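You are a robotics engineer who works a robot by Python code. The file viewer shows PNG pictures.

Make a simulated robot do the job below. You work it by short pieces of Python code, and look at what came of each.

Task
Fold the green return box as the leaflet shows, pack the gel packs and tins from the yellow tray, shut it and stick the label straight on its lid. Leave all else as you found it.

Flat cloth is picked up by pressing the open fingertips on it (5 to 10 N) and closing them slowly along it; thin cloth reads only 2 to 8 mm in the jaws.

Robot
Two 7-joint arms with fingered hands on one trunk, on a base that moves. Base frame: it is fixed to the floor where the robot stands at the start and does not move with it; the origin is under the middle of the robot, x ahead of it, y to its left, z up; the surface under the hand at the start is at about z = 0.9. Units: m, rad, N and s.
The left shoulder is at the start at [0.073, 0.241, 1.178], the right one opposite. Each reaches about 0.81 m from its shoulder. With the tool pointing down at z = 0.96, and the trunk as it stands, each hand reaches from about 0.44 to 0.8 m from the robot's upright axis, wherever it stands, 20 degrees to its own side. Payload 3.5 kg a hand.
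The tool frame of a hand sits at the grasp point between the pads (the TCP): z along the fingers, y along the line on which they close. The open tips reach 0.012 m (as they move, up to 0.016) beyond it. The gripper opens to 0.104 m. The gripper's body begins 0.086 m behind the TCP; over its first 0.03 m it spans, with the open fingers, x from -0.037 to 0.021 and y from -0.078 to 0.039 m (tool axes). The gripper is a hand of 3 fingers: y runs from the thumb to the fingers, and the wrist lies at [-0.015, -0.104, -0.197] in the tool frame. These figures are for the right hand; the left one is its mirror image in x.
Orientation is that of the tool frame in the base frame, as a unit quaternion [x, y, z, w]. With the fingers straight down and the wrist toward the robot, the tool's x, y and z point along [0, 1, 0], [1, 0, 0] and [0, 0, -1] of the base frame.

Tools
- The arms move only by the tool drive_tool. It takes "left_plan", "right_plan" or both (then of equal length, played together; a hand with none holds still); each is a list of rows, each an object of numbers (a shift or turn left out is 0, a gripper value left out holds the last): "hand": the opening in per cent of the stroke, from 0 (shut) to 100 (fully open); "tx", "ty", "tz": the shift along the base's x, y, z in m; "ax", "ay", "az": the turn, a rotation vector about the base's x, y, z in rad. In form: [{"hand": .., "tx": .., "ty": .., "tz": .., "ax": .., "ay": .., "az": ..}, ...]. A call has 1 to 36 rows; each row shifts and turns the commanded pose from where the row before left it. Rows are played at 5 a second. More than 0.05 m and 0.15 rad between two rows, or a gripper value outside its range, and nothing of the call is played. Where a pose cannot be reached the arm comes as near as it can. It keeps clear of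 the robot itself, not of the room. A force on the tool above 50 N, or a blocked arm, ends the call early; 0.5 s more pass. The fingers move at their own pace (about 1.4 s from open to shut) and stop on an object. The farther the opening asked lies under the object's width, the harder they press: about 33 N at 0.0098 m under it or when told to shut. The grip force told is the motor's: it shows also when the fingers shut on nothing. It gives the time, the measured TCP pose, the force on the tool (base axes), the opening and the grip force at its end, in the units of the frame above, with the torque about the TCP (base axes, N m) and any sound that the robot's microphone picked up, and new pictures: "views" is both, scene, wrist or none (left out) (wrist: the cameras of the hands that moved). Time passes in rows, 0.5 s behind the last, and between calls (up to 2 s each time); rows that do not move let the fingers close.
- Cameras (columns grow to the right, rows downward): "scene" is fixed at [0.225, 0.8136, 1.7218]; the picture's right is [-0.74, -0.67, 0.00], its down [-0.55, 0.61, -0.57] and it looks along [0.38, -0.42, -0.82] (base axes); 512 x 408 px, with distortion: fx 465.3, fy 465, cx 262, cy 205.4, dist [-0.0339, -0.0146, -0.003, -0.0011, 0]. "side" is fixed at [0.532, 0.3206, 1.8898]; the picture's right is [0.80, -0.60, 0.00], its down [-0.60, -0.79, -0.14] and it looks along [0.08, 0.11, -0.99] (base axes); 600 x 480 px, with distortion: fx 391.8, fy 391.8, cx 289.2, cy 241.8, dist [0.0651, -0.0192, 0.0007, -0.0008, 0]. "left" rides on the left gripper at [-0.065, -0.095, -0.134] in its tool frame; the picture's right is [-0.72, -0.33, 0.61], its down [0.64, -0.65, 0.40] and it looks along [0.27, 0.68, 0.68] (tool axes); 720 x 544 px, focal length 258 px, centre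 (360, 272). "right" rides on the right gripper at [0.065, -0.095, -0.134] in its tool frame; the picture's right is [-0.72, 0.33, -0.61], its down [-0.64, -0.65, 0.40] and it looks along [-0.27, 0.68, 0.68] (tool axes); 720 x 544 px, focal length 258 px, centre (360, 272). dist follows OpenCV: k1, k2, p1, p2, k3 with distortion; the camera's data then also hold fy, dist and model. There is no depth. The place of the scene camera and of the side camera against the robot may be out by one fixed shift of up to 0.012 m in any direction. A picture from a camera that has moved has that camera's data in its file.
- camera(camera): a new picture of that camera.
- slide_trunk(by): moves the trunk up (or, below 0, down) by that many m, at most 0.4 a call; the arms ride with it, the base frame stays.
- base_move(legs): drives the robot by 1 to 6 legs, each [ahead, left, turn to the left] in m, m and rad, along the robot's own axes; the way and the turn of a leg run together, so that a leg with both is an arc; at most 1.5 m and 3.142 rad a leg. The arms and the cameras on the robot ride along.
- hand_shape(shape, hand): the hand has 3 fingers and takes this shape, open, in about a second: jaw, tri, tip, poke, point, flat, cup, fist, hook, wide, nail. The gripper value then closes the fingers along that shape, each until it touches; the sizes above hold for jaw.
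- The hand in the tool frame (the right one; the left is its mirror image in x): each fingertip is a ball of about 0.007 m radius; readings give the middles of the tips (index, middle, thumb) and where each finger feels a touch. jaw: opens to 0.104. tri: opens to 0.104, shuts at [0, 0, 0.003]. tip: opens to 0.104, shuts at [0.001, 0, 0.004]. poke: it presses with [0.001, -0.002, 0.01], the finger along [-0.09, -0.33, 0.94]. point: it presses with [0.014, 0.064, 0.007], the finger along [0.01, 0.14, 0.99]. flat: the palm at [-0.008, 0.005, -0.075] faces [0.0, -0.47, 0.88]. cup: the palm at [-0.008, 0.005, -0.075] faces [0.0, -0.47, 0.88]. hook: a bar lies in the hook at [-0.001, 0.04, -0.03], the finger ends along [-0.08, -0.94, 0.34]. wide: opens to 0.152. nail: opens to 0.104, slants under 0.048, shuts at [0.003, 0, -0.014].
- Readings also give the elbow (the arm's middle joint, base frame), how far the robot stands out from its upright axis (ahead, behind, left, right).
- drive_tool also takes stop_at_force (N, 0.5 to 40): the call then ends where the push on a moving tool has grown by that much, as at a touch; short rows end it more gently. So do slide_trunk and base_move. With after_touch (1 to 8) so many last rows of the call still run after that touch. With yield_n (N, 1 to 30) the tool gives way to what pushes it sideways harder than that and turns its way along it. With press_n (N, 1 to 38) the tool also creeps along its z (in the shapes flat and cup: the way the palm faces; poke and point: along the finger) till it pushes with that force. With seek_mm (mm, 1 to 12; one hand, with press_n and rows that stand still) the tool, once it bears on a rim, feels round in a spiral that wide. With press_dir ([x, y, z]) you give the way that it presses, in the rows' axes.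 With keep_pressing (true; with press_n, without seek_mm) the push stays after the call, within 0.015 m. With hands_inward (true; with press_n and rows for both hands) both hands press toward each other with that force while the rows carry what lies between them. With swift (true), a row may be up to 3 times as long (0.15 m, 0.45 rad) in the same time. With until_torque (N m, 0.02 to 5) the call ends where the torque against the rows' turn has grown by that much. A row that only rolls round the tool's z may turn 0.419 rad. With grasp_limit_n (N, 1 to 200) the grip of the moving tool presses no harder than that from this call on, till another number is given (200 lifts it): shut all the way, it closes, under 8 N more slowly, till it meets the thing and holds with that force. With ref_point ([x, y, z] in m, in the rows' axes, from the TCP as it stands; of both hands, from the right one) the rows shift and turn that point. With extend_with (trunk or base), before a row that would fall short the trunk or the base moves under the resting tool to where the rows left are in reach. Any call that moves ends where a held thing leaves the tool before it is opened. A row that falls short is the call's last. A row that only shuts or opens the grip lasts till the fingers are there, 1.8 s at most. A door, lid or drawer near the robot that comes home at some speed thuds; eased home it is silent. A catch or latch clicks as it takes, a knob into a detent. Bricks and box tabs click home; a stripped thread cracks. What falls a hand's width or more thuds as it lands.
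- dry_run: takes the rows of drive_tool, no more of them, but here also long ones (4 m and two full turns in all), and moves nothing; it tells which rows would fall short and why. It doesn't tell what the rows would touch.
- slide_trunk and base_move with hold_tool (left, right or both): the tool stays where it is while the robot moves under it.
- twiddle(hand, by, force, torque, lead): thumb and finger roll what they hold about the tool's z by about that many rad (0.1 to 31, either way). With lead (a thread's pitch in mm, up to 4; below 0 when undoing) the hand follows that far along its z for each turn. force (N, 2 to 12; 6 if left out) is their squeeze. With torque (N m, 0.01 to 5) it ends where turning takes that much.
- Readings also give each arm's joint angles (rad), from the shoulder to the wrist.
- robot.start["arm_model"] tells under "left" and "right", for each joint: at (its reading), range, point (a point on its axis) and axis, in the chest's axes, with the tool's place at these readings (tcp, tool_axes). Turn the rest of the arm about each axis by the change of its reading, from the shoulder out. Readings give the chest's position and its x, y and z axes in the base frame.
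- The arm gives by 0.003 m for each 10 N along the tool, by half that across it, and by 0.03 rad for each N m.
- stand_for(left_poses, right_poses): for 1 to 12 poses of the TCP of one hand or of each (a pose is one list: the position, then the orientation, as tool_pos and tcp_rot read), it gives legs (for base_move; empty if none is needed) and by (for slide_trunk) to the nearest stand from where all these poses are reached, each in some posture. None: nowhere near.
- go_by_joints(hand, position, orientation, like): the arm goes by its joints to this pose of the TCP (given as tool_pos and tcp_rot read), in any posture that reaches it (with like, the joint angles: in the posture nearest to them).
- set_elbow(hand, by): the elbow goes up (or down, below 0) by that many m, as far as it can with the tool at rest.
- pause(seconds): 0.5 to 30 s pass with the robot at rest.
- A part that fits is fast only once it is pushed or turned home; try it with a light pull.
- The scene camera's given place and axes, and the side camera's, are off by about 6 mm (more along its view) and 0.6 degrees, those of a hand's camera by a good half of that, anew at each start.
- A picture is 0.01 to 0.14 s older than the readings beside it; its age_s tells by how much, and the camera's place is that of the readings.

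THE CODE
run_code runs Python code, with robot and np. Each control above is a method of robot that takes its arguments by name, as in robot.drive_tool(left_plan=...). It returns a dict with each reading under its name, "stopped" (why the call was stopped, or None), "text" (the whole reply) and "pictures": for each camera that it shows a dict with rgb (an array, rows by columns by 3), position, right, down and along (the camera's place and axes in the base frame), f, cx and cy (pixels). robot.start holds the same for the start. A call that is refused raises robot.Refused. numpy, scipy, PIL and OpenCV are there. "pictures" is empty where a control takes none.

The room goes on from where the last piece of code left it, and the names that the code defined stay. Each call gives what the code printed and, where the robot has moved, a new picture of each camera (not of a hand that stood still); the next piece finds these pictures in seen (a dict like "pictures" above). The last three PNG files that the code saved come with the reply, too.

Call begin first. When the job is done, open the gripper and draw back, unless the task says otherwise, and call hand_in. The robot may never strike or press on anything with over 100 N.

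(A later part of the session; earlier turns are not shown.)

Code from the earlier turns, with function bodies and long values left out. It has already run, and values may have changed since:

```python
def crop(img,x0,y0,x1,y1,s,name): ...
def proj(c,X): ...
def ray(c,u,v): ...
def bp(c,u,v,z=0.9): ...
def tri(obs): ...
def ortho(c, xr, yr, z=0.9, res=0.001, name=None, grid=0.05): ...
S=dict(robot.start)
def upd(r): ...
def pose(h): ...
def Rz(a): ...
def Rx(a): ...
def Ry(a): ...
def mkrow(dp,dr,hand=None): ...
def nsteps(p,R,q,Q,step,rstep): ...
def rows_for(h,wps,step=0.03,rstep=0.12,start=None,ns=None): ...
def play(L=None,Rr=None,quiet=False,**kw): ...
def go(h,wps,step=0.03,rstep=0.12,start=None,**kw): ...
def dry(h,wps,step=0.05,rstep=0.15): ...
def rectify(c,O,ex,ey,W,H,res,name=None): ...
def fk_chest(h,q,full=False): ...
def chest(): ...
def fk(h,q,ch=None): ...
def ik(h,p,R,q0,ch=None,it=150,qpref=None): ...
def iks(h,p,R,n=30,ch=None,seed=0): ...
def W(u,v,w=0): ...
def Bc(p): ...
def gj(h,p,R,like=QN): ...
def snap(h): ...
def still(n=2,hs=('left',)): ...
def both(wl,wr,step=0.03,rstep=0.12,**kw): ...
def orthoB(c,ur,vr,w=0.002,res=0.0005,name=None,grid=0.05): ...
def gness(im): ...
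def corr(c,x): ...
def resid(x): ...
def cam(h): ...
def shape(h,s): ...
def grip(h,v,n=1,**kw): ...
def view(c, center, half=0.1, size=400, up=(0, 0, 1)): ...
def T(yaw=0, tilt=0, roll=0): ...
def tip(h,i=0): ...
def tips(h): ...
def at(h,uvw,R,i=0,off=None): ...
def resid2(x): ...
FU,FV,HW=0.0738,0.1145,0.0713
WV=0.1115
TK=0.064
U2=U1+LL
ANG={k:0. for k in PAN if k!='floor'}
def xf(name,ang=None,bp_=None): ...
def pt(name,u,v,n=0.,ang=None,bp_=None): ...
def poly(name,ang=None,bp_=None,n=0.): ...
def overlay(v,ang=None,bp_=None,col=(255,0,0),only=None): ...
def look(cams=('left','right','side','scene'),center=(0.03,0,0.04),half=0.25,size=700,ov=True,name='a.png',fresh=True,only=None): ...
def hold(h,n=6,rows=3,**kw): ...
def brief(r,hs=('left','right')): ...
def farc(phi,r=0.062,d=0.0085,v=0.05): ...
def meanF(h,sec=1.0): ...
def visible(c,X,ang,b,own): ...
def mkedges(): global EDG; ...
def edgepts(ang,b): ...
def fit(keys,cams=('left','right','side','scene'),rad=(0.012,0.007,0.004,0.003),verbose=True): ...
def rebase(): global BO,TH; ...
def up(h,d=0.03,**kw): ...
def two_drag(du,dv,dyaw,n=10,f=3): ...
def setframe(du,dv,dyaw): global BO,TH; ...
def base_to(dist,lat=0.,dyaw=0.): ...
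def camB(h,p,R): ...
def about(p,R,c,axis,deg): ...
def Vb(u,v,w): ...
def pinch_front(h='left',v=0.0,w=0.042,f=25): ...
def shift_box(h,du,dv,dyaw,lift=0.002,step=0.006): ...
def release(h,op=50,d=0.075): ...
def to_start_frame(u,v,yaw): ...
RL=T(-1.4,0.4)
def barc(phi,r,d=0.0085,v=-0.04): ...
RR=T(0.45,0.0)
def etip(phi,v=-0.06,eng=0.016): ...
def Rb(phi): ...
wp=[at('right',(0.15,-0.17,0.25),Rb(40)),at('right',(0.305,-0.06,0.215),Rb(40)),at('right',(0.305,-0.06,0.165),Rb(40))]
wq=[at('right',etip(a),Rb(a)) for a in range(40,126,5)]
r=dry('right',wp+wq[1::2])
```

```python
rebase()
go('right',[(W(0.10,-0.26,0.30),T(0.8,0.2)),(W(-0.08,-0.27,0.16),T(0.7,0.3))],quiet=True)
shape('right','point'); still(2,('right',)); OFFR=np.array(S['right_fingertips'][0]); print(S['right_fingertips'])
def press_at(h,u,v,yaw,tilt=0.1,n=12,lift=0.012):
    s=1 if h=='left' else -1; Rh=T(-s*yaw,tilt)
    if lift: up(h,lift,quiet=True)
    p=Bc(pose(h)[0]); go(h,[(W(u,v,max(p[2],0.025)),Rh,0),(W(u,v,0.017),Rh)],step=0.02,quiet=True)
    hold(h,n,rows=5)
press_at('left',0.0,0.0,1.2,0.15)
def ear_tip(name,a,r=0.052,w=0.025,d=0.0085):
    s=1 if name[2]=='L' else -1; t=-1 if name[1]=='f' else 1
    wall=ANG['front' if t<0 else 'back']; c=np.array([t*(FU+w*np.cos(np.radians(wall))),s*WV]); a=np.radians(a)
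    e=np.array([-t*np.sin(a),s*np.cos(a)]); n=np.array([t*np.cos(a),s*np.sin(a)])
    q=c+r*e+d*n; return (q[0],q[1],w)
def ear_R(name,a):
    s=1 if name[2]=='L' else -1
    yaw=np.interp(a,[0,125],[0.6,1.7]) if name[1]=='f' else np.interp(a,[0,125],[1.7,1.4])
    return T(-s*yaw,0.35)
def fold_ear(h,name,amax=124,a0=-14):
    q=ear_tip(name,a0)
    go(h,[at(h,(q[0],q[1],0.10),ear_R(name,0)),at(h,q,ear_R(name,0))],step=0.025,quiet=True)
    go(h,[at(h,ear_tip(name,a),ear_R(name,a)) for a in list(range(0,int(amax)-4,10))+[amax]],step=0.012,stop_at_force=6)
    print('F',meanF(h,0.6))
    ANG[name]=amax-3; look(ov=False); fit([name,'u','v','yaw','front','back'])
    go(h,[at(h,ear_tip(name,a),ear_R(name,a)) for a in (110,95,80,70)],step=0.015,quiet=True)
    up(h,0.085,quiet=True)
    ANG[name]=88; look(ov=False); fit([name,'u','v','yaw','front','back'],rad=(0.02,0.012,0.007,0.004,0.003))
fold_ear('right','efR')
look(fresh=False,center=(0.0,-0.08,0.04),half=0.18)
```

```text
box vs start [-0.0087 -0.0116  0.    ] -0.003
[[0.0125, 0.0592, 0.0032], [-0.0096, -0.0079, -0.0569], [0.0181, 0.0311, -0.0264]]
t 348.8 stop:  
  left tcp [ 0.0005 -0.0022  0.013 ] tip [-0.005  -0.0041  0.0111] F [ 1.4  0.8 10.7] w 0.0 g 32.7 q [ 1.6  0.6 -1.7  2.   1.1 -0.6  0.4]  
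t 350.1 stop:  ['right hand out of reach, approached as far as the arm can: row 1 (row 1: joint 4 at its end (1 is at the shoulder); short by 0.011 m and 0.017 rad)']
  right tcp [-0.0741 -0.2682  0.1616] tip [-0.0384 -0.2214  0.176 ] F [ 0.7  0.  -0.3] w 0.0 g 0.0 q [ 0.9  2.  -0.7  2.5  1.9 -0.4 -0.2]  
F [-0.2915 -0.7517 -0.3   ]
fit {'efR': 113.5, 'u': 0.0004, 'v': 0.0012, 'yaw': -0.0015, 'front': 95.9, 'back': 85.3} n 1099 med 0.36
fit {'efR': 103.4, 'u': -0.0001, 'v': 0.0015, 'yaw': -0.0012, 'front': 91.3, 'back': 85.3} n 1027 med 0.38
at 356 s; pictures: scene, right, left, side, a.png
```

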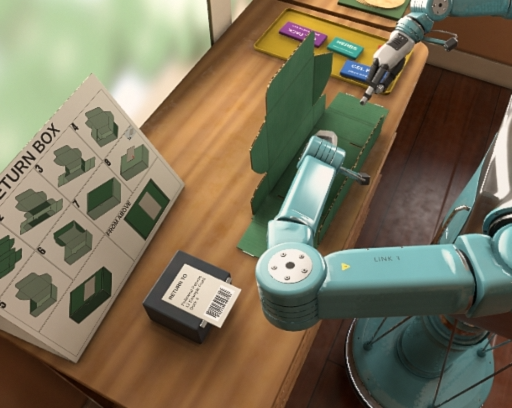

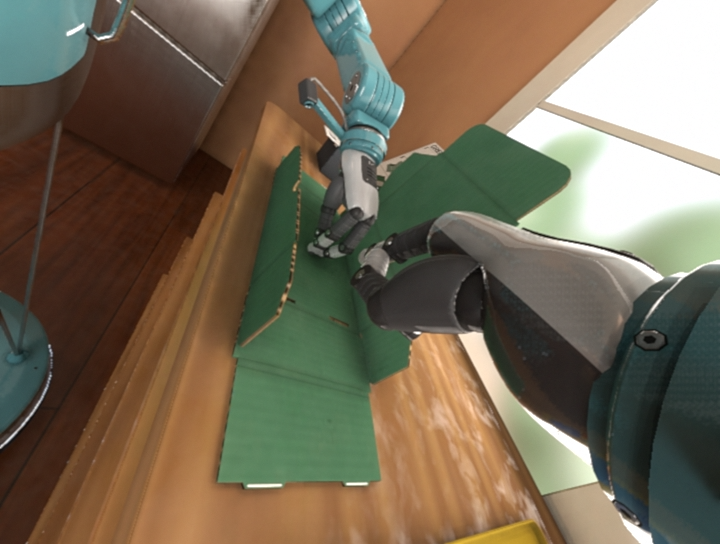

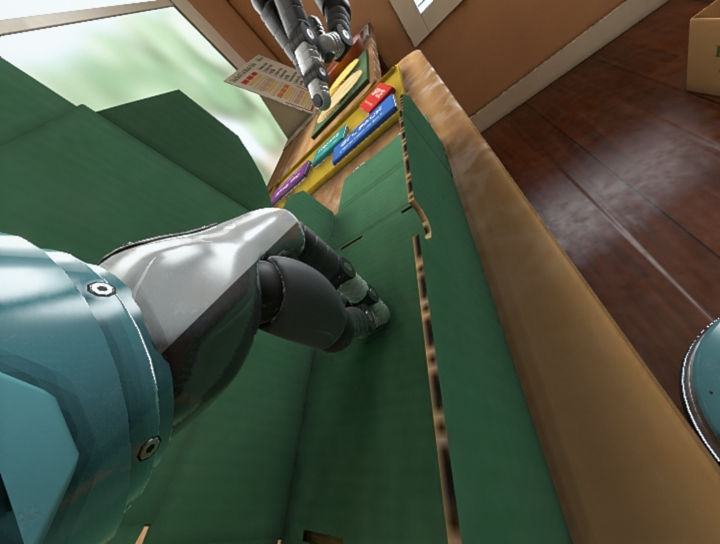

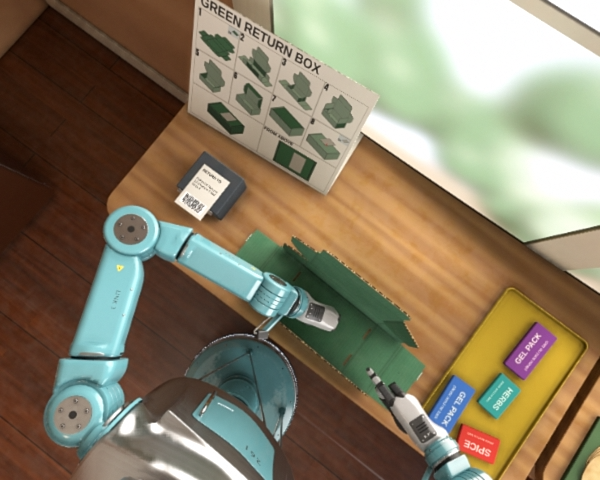

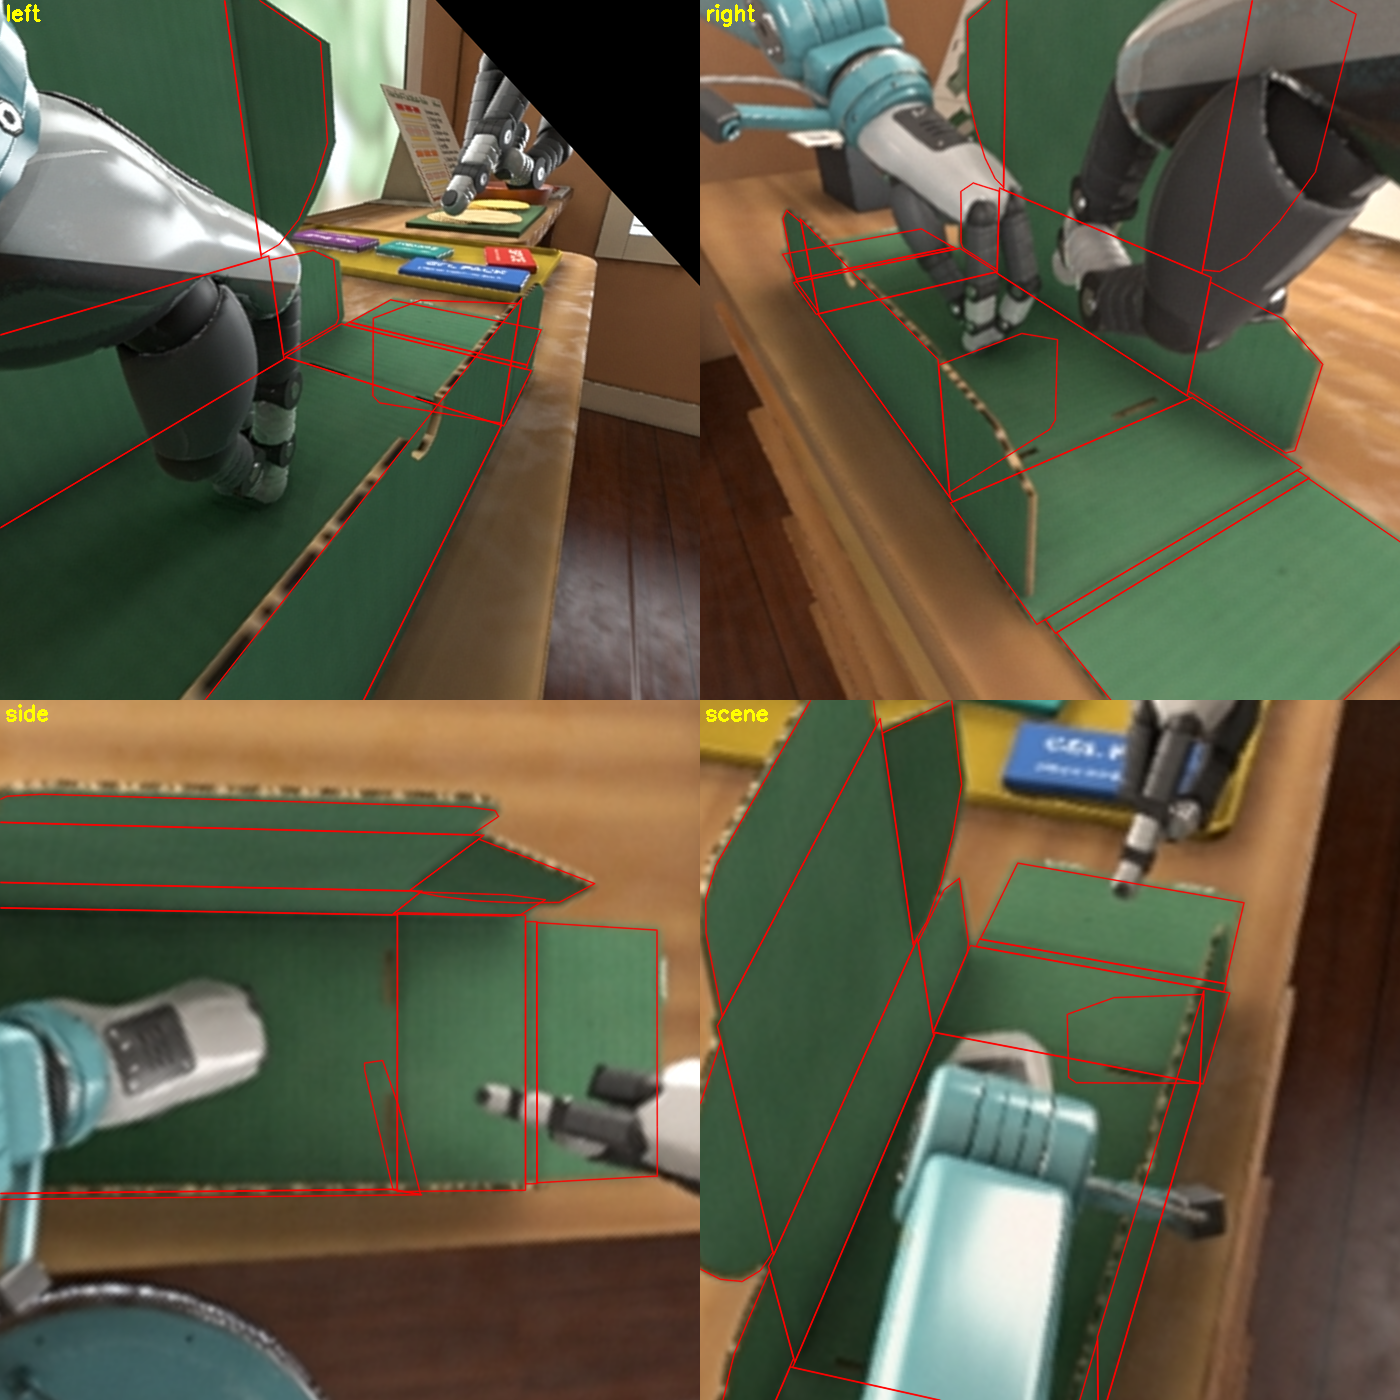

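```python
class Short(Exception): pass
def play(L=None,Rr=None,quiet=False,allow_short=False,**kw):
    n=max(len(L or []),len(Rr or []))
    z=mkrow([0,0,0],[0,0,0])
    if L: L=L+[z]*(n-len(L))
    if Rr: Rr=Rr+[z]*(n-len(Rr))
    hs=[h for h,x in (('left',L),('right',Rr)) if x]
    for i in range(0,n,36):
        a={}
        if L: a['left_plan']=L[i:i+36]
        if Rr: a['right_plan']=Rr[i:i+36]
        r=upd(robot.drive_tool(**a,**kw))
        if ('out of reach' in r['text'] or 'short by' in r['text']) and not allow_short:
            brief(r,hs); raise Short()
        if r['stopped']: break
    snd=any(k in r['text'].lower() for k in('sound','click','thud','crack'))
    if not quiet or r['stopped'] or snd: brief(r,hs)
    return r
def reach(h,wps):
    sh=fk(h,S[h+'_joint angles'])[2][1]; o=np.array([0.015 if h=='left' else -0.015,-0.1044,-0.1972])
    return np.array([np.linalg.norm(w[0]+w[1].apply(o)-sh) for w in wps]).round(3)
ANG.update(efR=0,front=95)
up('left',0.012,quiet=True)
r=upd(robot.base_move(legs=[[-0.04,0,0]],hold_tool='both')); brief(r)
def ear_R(name,a):
    s=1 if name[2]=='L' else -1
    yaw=np.interp(a,[0,125],[0.9,1.7]) if name[1]=='f' else np.interp(a,[0,125],[1.65,1.4])
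    return T(-s*yaw,0.35)
for nm in('efR','ebR'): print(reach('right',[at('right',ear_tip(nm,a),ear_R(nm,a)) for a in (-14,0,40,90,124)]+[at('right',ear_tip(nm,-14,w=0.1),ear_R(nm,0))]))
press_at('left',0.0,0.0,1.2,0.15,lift=0)
fold_ear('right','efR')
look(fresh=False,center=(0.0,-0.08,0.04),half=0.18)
```

```text
t 358.4 stop:  
  left tcp [-0.0001 -0.0021  0.0194] tip [-0.0056 -0.004   0.0176] F [-0.4 -0.2  0.4] w 0.0 g 32.9 q [ 1.6  0.6 -1.7  1.8  1.3 -0.6  0.2]  
  right tcp [-0.0316 -0.1934  0.0903] tip [-0.0234 -0.1358  0.1073] F [0.  0.5 0.1] w 0.0 g 0.0 q [ 0.9  1.2 -0.7  2.1  1.9 -0.9 -0.6]  
[0.255 0.267 0.345 0.423 0.457 0.235]
[0.577 0.566 0.515 0.462 0.446 0.572]
t 360.2 stop:  
  left tcp [-0.0002 -0.0001  0.0132] tip [-0.0063 -0.0021  0.01  ] F [-1.6  1.2 11.9] w 0.0 g 33.1 q [ 1.6  0.6 -1.7  1.8  1.3 -0.6  0.1]  
t 361.7 stop:  ['right hand out of reach, approached as far as the arm can: row 4 (row 4: joint 4 at its end (1 is at the shoulder); short by 0.003 m and 0.017 rad)']
  right tcp [-0.1131 -0.2107  0.0817] tip [-0.088  -0.1583  0.099 ] F [-0.3  0.1  0.5] w 0.0 g 0.0 q [ 0.6  1.7 -0.8  2.5  1.5 -0.3 -0.1]  
Traceback (most recent call last):
  File "code43", line 32, in <module>
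    fold_ear('right','efR')
    ~~~~~~~~^^^^^^^^^^^^^^^
  File "code42", line 22, in fold_ear
    go(h,[at(h,(q[0],q[1],0.10),ear_R(name,0)),at(h,q,ear_R(name,0))],step=0.025,quiet=True)
    ~~^^^^^^^^^^^^^^^^^^^^^^^^^^^^^^^^^^^^^^^^^^^^^^^^^^^^^^^^^^^^^^^^^^^^^^^^^^^^^^^^^^^^^^
  File "code5", line 38, in go
    return play(L=rows,**kw) if h=='left' else play(Rr=rows,**kw)
                                               ~~~~^^^^^^^^^^^^^^
  File "code43", line 15, in play
    brief(r,hs); raise Short()
                 ^^^^^^^^^^^^^
Short
at 362 s; pictures: scene, right, side
```

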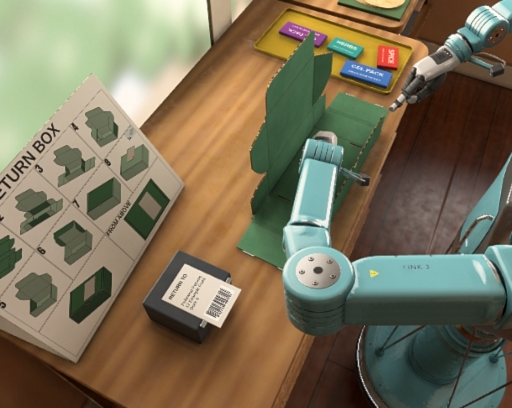

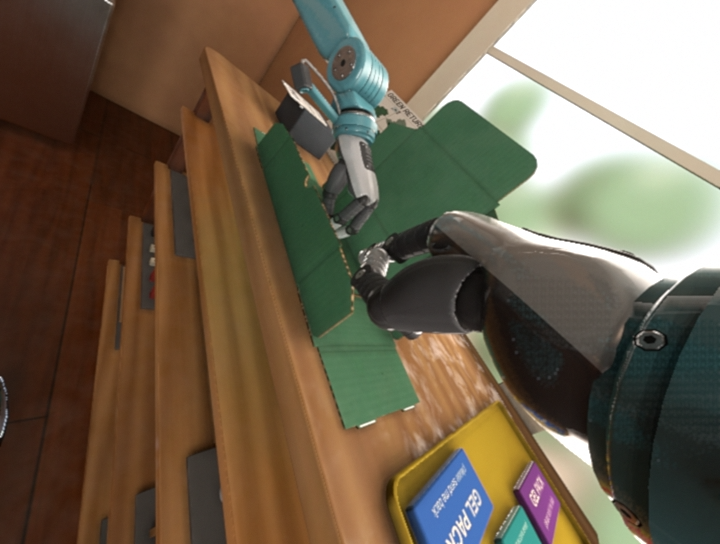

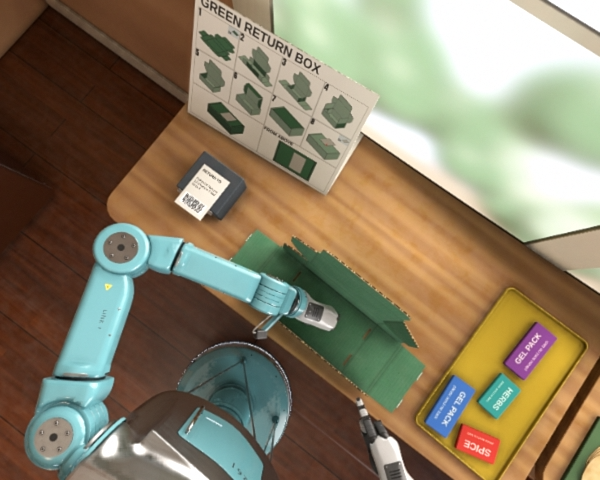

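```python
def ear_R(name,a):
    s=1 if name[2]=='L' else -1
    yaw=np.interp(a,[0,125],[1.1,1.7]) if name[1]=='f' else np.interp(a,[0,125],[1.65,1.4])
    return T(-s*yaw,0.35)
nm='efR'; print(reach('right',[at('right',ear_tip(nm,a),ear_R(nm,a)) for a in (-14,0,40,90,124)]+[at('right',ear_tip(nm,-14,w=0.1),ear_R(nm,0))]))
fold_ear('right','efR',a0=-20)
look(fresh=False,center=(0.0,-0.08,0.04),half=0.18)
```

```text
[0.296 0.308 0.374 0.435 0.458 0.28 ]
t 369.9 stop:  
  right tcp [-0.0042 -0.1448  0.0068] tip [-0.0243 -0.0876  0.0278] F [ 0.8 -1.6  0.7] w 0.0 g 0.0 q [ 1.   0.8 -0.9  1.5  2.  -1.3 -1.2] touch [[0.018, 0.0681, 0.0045], -, -]
F [ 0.9455 -0.7524 -1.    ]
fit {'efR': 119.6, 'u': 0.0001, 'v': 0.0004, 'yaw': 0.0005, 'front': 94.5, 'back': 85.2} n 934 med 0.4
fit {'efR': 86.9, 'u': -0.0004, 'v': 0.0008, 'yaw': 0.0002, 'front': 92.4, 'back': 85.1} n 1144 med 0.41
at 373 s; pictures: scene, right, side, a.png
```

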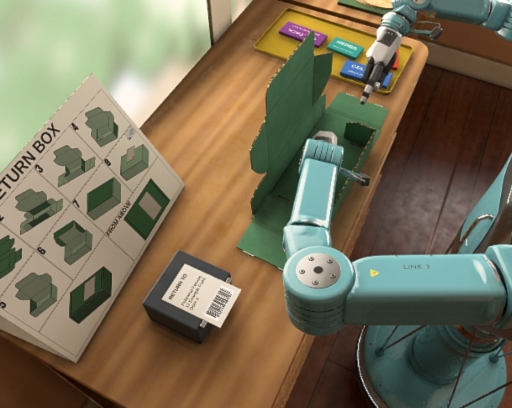

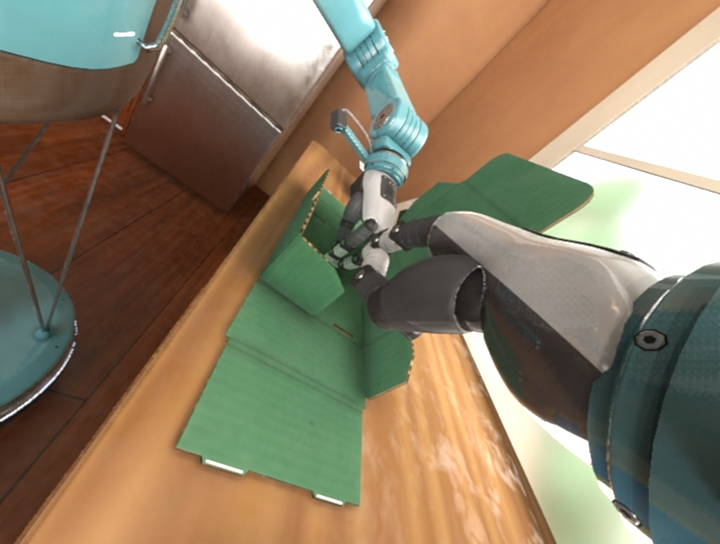

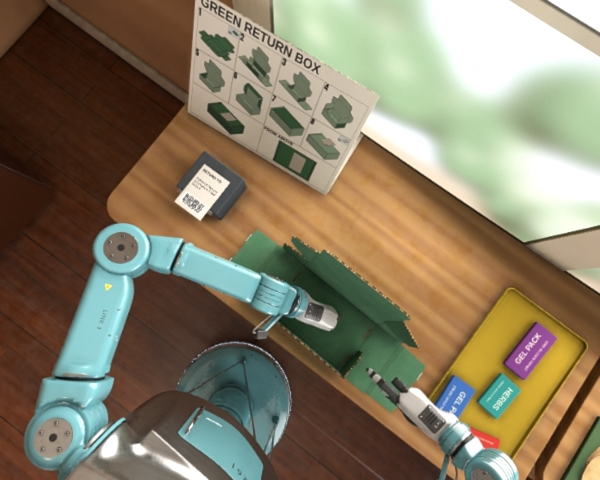

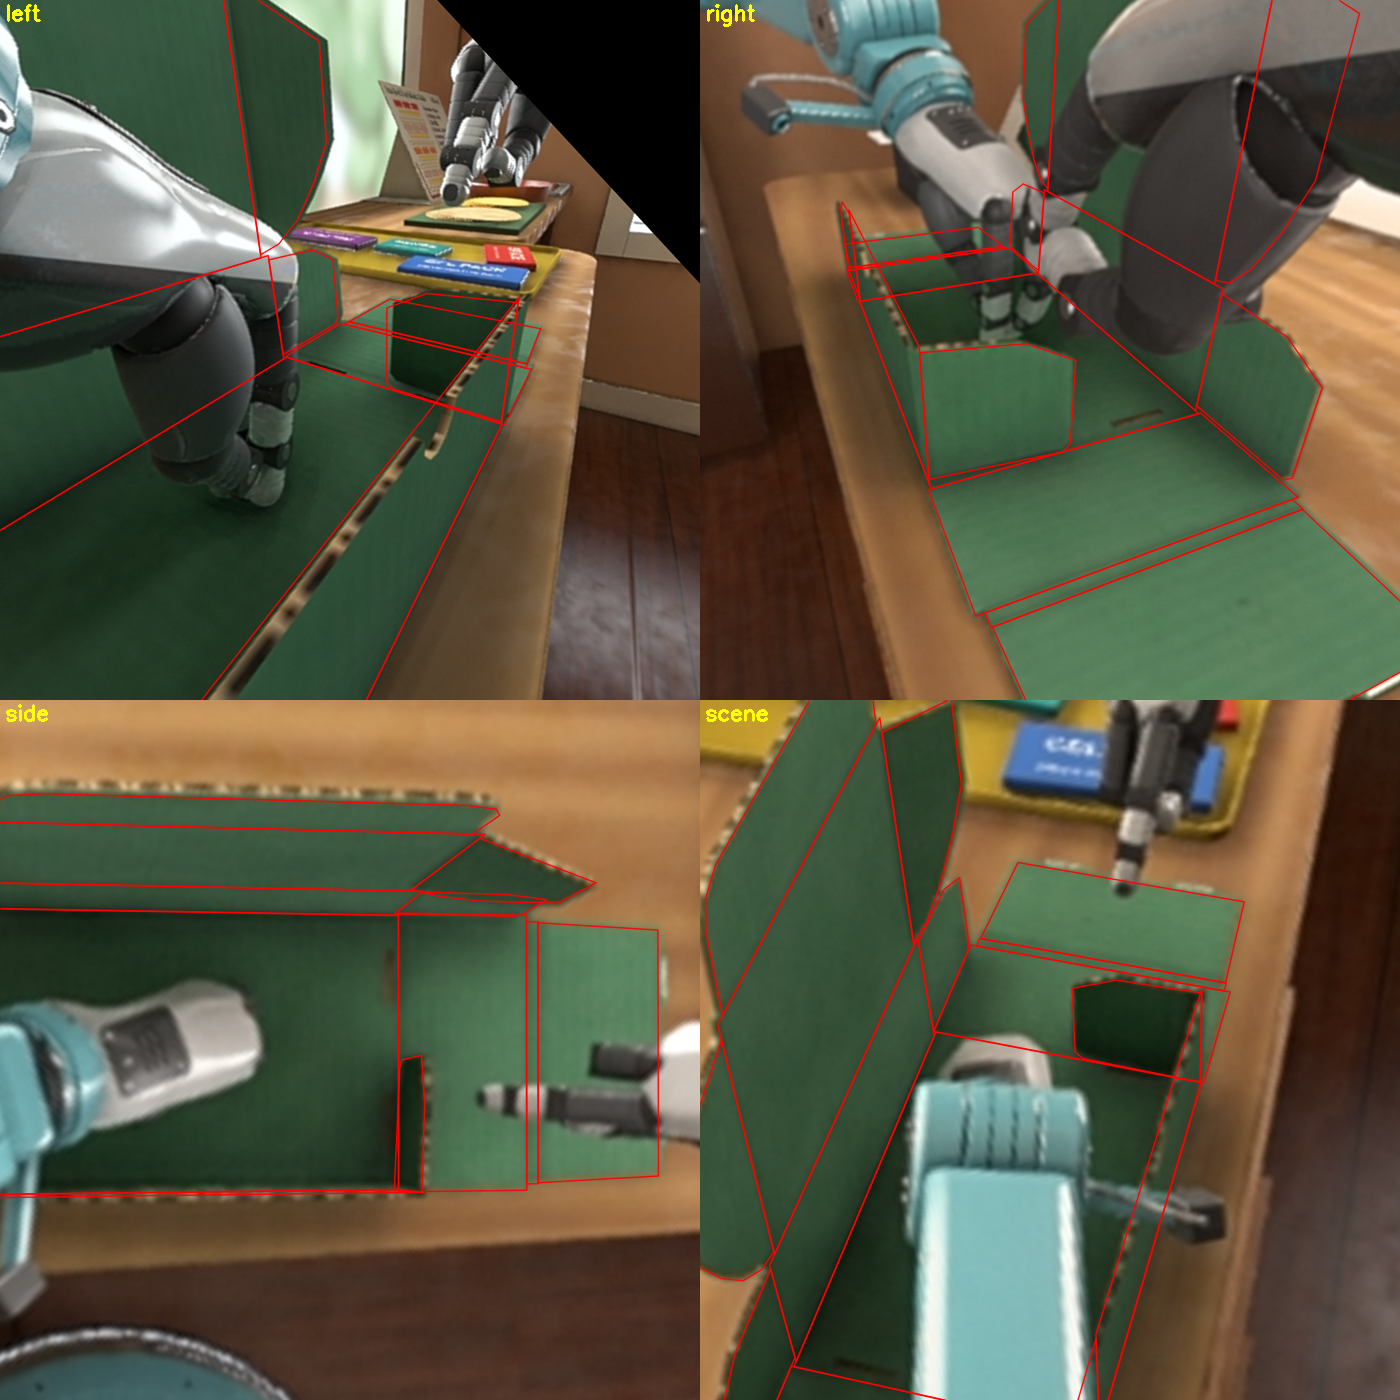

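```python
def fold_ear(h,name,amax=129,a0=-18):
    s=1 if name[2]=='L' else -1
    q=ear_tip(name,a0); R_=ear_R(name,max(a0,0))
    if name[1]=='b' and a0<40: wps=[at(h,(q[0]-0.01,q[1]+s*0.07,0.10),R_),at(h,(q[0],q[1]+s*0.05,0.03),R_),at(h,q,R_)]
    else: wps=[at(h,(q[0],q[1],0.10),R_),at(h,q,R_)]
    go(h,wps,step=0.025,quiet=True)
    go(h,[at(h,ear_tip(name,a),ear_R(name,a)) for a in list(range(max(0,a0+10),int(amax)-4,10))+[amax]],step=0.012,stop_at_force=6)
    ANG[name]=amax-4; look(ov=False); fit([name,'u','v','yaw','front','back'])
    go(h,[at(h,ear_tip(name,a),ear_R(name,a)) for a in (110,95,80,70)],step=0.015,quiet=True)
    p,R=pose(h); go(h,[(p+Vb(0,s*0.015,0),R),(p+Vb(-0.01 if name[1]=='b' else 0,s*0.04,0.085),R)],quiet=True)
    ANG[name]=90; look(ov=False); fit([name,'u','v','yaw','front','back'],rad=(0.015,0.01,0.007,0.004,0.003))
fold_ear('right','efR',129,a0=70)
fold_ear('right','ebR',128)
look(fresh=False,center=(0.0,-0.08,0.04),half=0.18)
```

```text
t 377.5 stop:  
  right tcp [-0.0074 -0.1428  0.0047] tip [-0.0277 -0.0862  0.0262] F [ 0.8 -0.5  0.6] w 0.0961 g 0.1 q [ 1.   0.8 -0.9  1.6  2.  -1.2 -1.2] touch [[0.0169, 0.0671, 0.0064], -, -]
fit {'efR': 131.8, 'u': -0.0, 'v': 0.0003, 'yaw': 0.0013, 'front': 93.6, 'back': 85.2} n 934 med 0.39
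fit {'efR': 90.4, 'u': -0.0004, 'v': 0.0006, 'yaw': 0.0005, 'front': 91.6, 'back': 85.1} n 1127 med 0.44
t 382.6 stop:  ['right hand out of reach, approached as far as the arm can: row 6 (row 6: the arm is stretched; short by 0.005 m and 0.0 rad)']
  right tcp [ 0.1062 -0.2848  0.0813] tip [ 0.0875 -0.2266  0.1025] F [ 0.3  0.5 -0.5] w 0.0 g 0.1 q [ 1.5  0.5 -0.9  0.4  1.9 -1.8 -1.7]  
Traceback (most recent call last):
  File "code45", line 14, in <module>
    fold_ear('right','ebR',128)
    ~~~~~~~~^^^^^^^^^^^^^^^^^^^
  File "code45", line 7, in fold_ear
    go(h,wps,step=0.025,quiet=True)
    ~~^^^^^^^^^^^^^^^^^^^^^^^^^^^^^
  File "code5", line 38, in go
    return play(L=rows,**kw) if h=='left' else play(Rr=rows,**kw)
                                               ~~~~^^^^^^^^^^^^^^
  File "code43", line 15, in play
    brief(r,hs); raise Short()
                 ^^^^^^^^^^^^^
Short
at 383 s; pictures: scene, right, side, a.png
```

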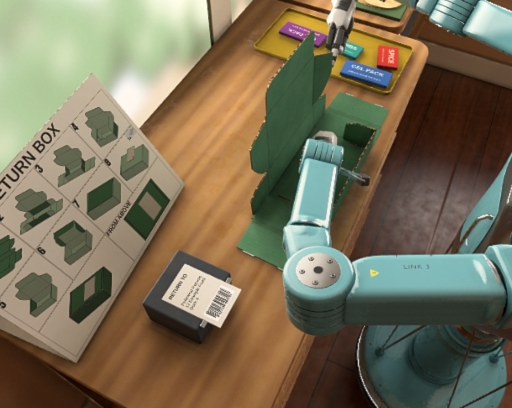

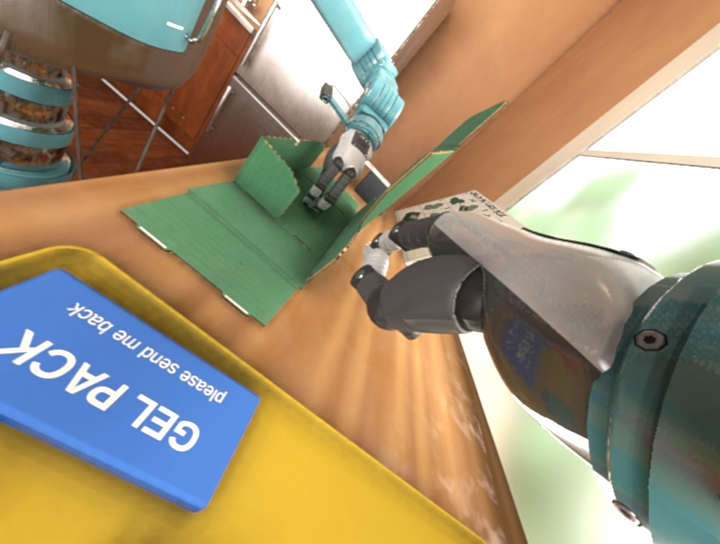

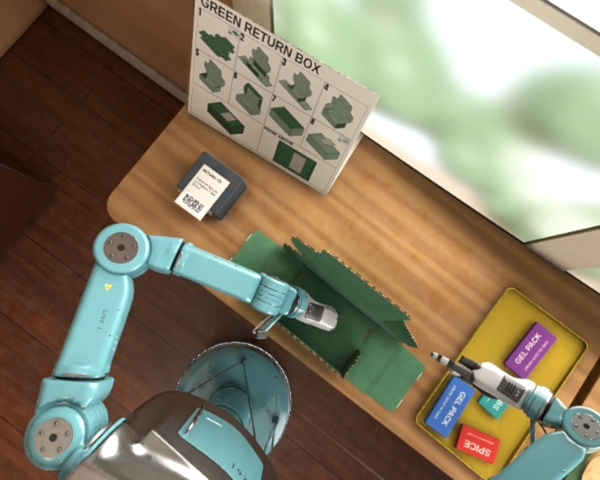

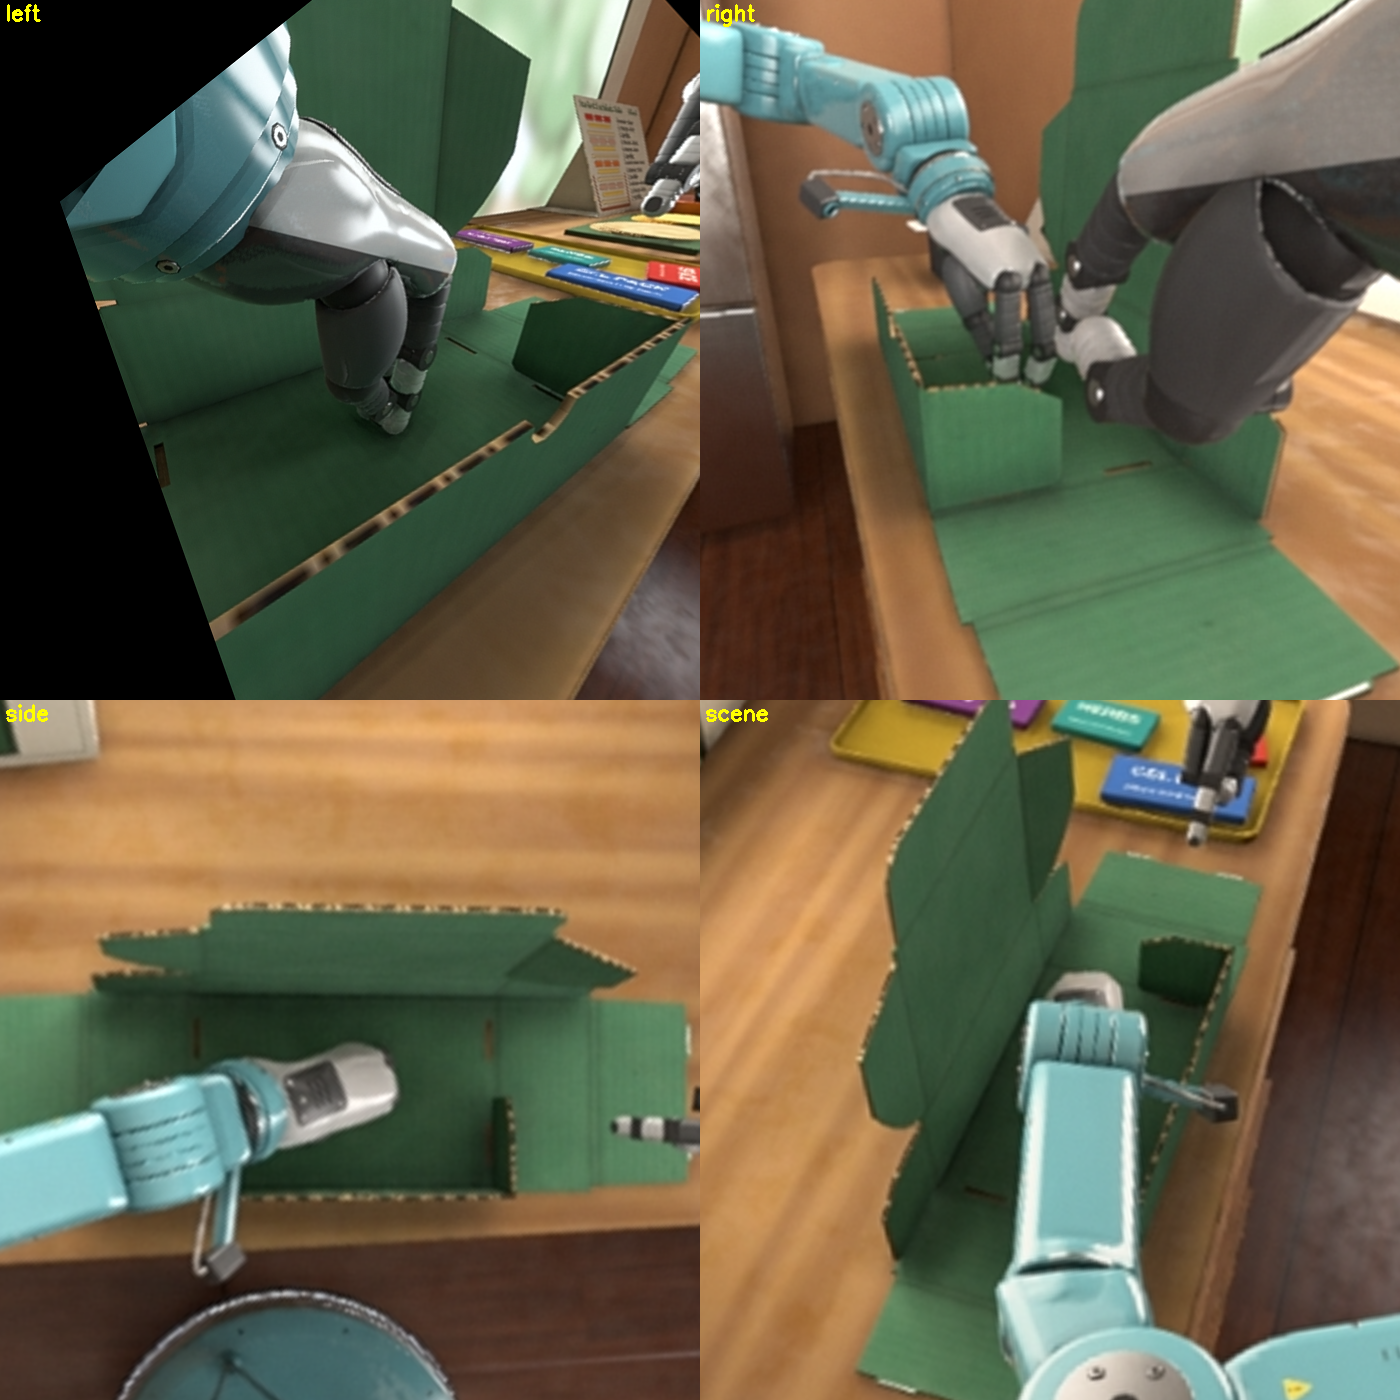

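```python
def ear_R(name,a):
    s=1 if name[2]=='L' else -1
    yaw=np.interp(a,[0,125],[1.1,1.7]) if name[1]=='f' else np.interp(a,[0,40,125],[1.38,1.6,1.42])
    return T(-s*yaw,0.35)
nm='ebR'; print(reach('right',[at('right',ear_tip(nm,a),ear_R(nm,a)) for a in (-14,0,40,90,124)]+[at('right',np.array(ear_tip(nm,-14))+[0,-0.05,0],ear_R(nm,0))]))
fold_ear('right','ebR',128,a0=-15)
look(fresh=False,center=(0.0,-0.08,0.04),half=0.18)
```

```text
[0.525 0.515 0.525 0.471 0.453 0.541]
t 390.1 stop:  
  right tcp [ 0.035  -0.1479  0.0047] tip [ 0.0293 -0.088   0.0261] F [-0.2 -1.3  0.4] w 0.0961 g 0.0 q [ 1.   0.8 -0.9  1.6  1.9 -1.1 -1.1] touch [[0.0105, 0.0684, 0.0043], -, -]
fit {'ebR': 127.0, 'u': -0.0, 'v': 0.0004, 'yaw': 0.0009, 'front': 91.5, 'back': 83.2} n 1086 med 0.43
fit {'ebR': 86.7, 'u': 0.0001, 'v': 0.0005, 'yaw': -0.0007, 'front': 91.4, 'back': 82.1} n 1233 med 0.41
at 393 s; pictures: scene, right, side, a.png
```

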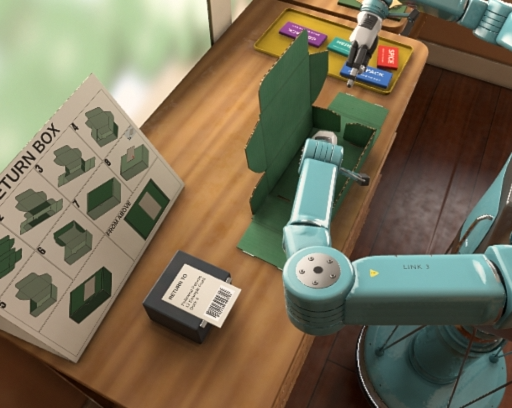

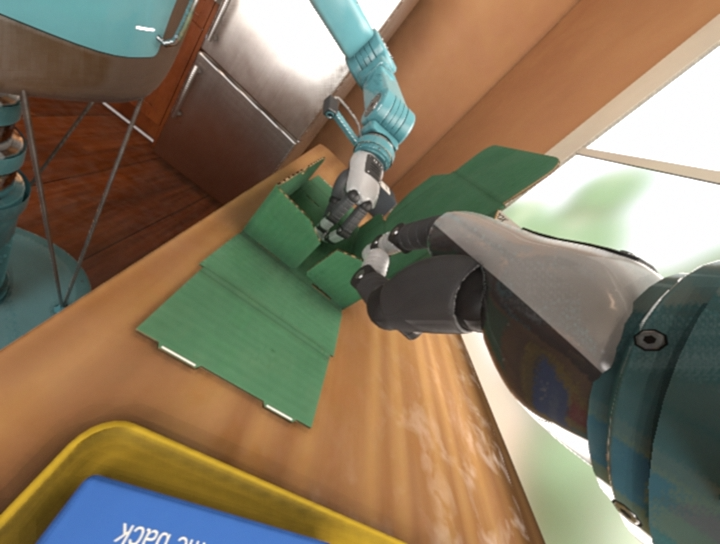

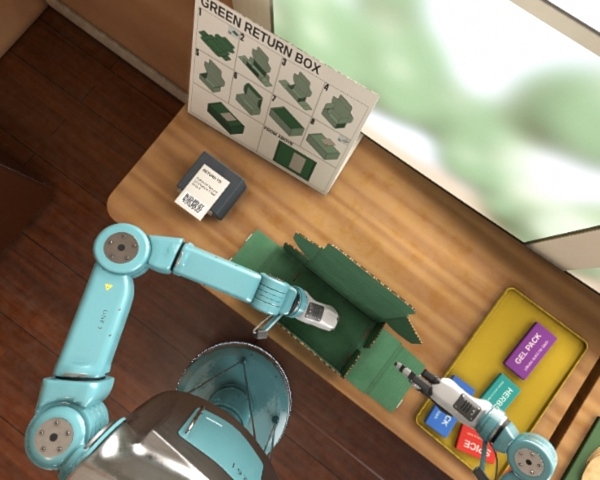

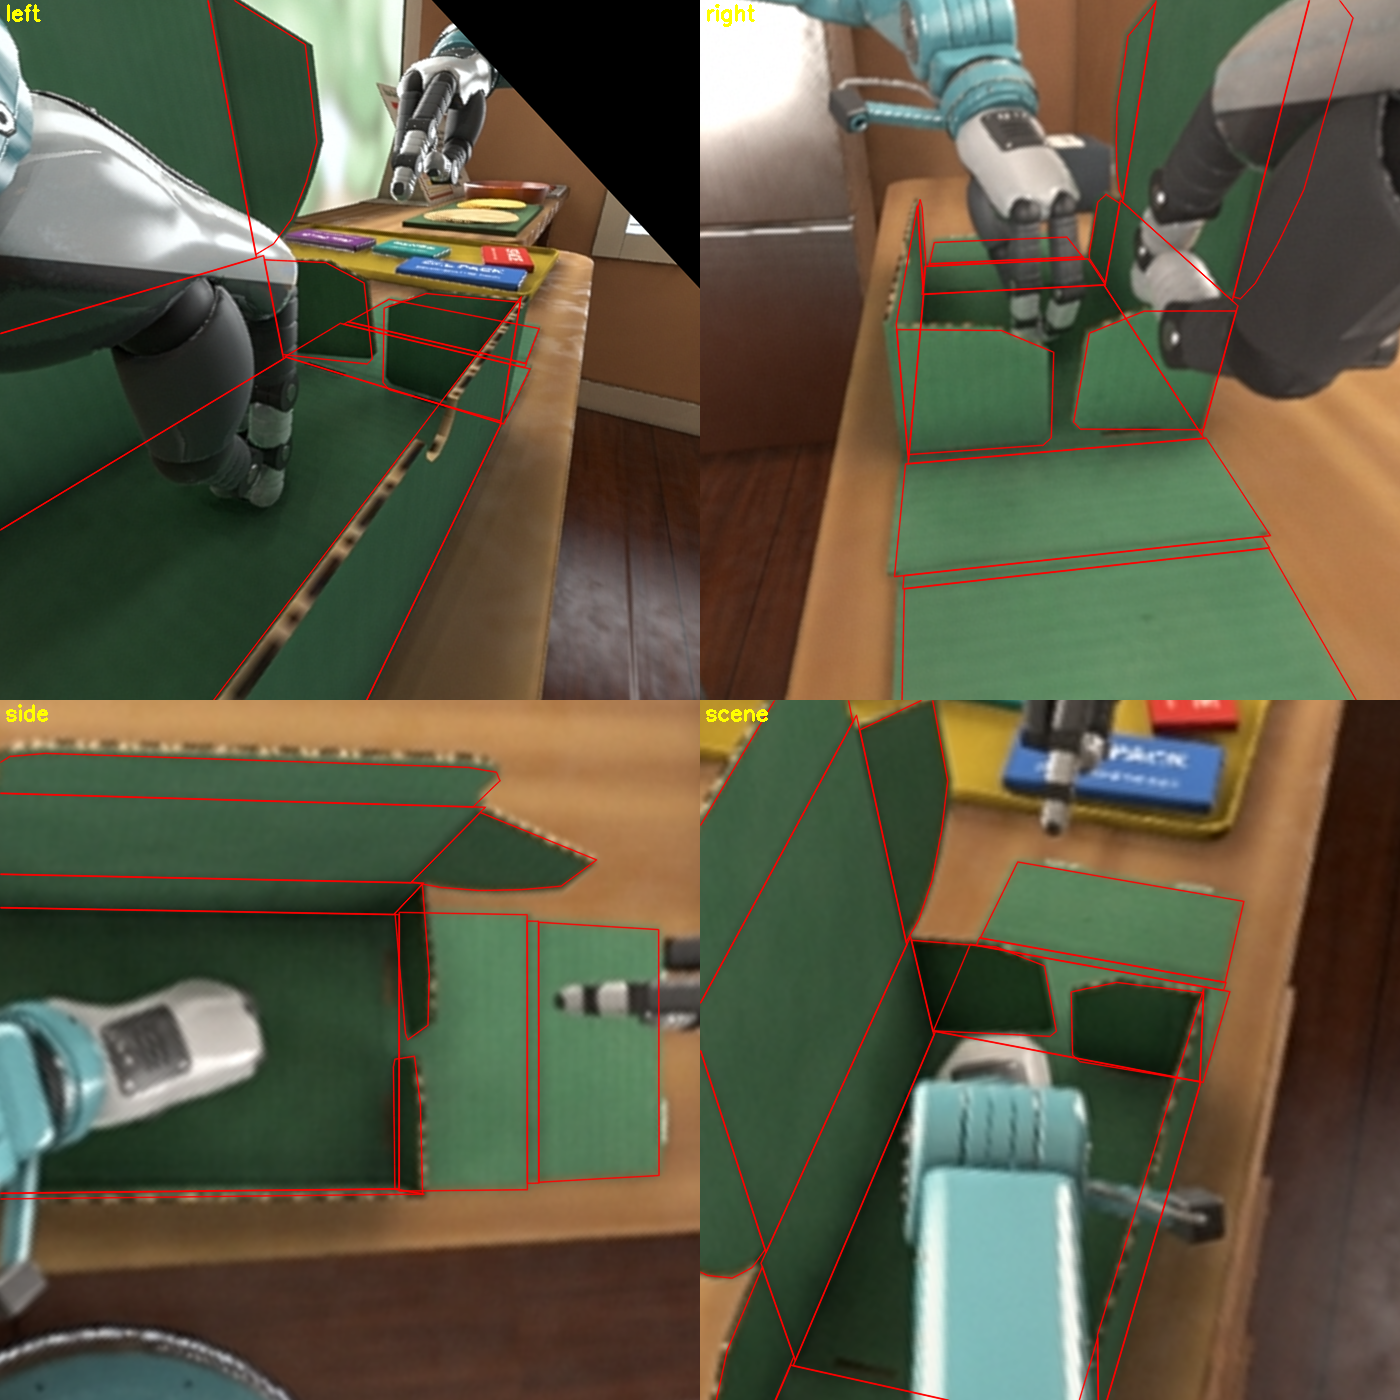

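```python
rebase()
up('left',0.11,quiet=True)
go('left',[(W(-0.05,0.22,0.13),T(-1.2,0.35))],quiet=True)
shape('left','point'); shape('right','jaw')
go('right',[(W(0.0,-0.2,0.14),T(1.2,0.15),0),(W(0.0,0.0,0.12),T(1.2,0.15))],quiet=True); still(3,('left','right'))
go('right',[(W(0.0,0.0,0.04),T(1.2,0.15))],quiet=True)
press_at('right',0.0,0.0,1.2,0.15,lift=0)
look(ov=False); fit(['u','v','yaw','front','back','efR','ebR'])
fold_ear('left','efL',129,a0=-20)
fold_ear('left','ebL',131,a0=-15)
look(fresh=False,center=(0.0,0.04,0.04),half=0.2)
```

```text
box vs start [-0.0086 -0.0111  0.    ] -0.004
t 406.8 stop:  
  right tcp [0.0003 0.0002 0.0128] tip [-0.0055  0.0006  0.0113] F [-1.   0.7 13.1] w 0.0 g 32.9 q [ 1.2  0.5 -1.2  1.9  1.2 -1.  -0. ]  
fit {'u': 0.0, 'v': -0.0007, 'yaw': 0.001, 'front': 93.0, 'back': 82.0, 'efR': 84.0, 'ebR': 88.6} n 1241 med 0.38
t 416.2 stop:  
  left tcp [-0.007   0.1428  0.002 ] tip [-0.0273  0.0873  0.0237] F [0.  0.5 0.5] w 0.0959 g 0.2 q [ 1.4  0.9 -1.5  1.5  2.4 -1.  -1.5] touch [[-0.0176, 0.0687, 0.0062], -, -]
fit {'efL': 127.4, 'u': 0.0002, 'v': -0.0003, 'yaw': 0.0007, 'front': 94.1, 'back': 82.1} n 1094 med 0.4
fit {'efL': 87.7, 'u': 0.0005, 'v': -0.0008, 'yaw': 0.0002, 'front': 92.4, 'back': 82.1} n 1172 med 0.37
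t 428.1 stop:  
  left tcp [0.0361 0.1457 0.0059] tip [0.0308 0.0865 0.0271] F [-0.5  1.8  0. ] w 0.0956 g 0.0 q [ 1.4  0.9 -1.5  1.6  2.3 -0.8 -1.2] touch [[-0.01, 0.0693, 0.0052], -, -]
fit {'ebL': 128.6, 'u': 0.0002, 'v': 0.0002, 'yaw': -0.0015, 'front': 92.9, 'back': 82.6} n 1069 med 0.41
fit {'ebL': 81.8, 'u': 0.0, 'v': -0.0005, 'yaw': -0.0003, 'front': 92.2, 'back': 82.2} n 1188 med 0.45
at 431 s; pictures: scene, right, left, side, a.png
```

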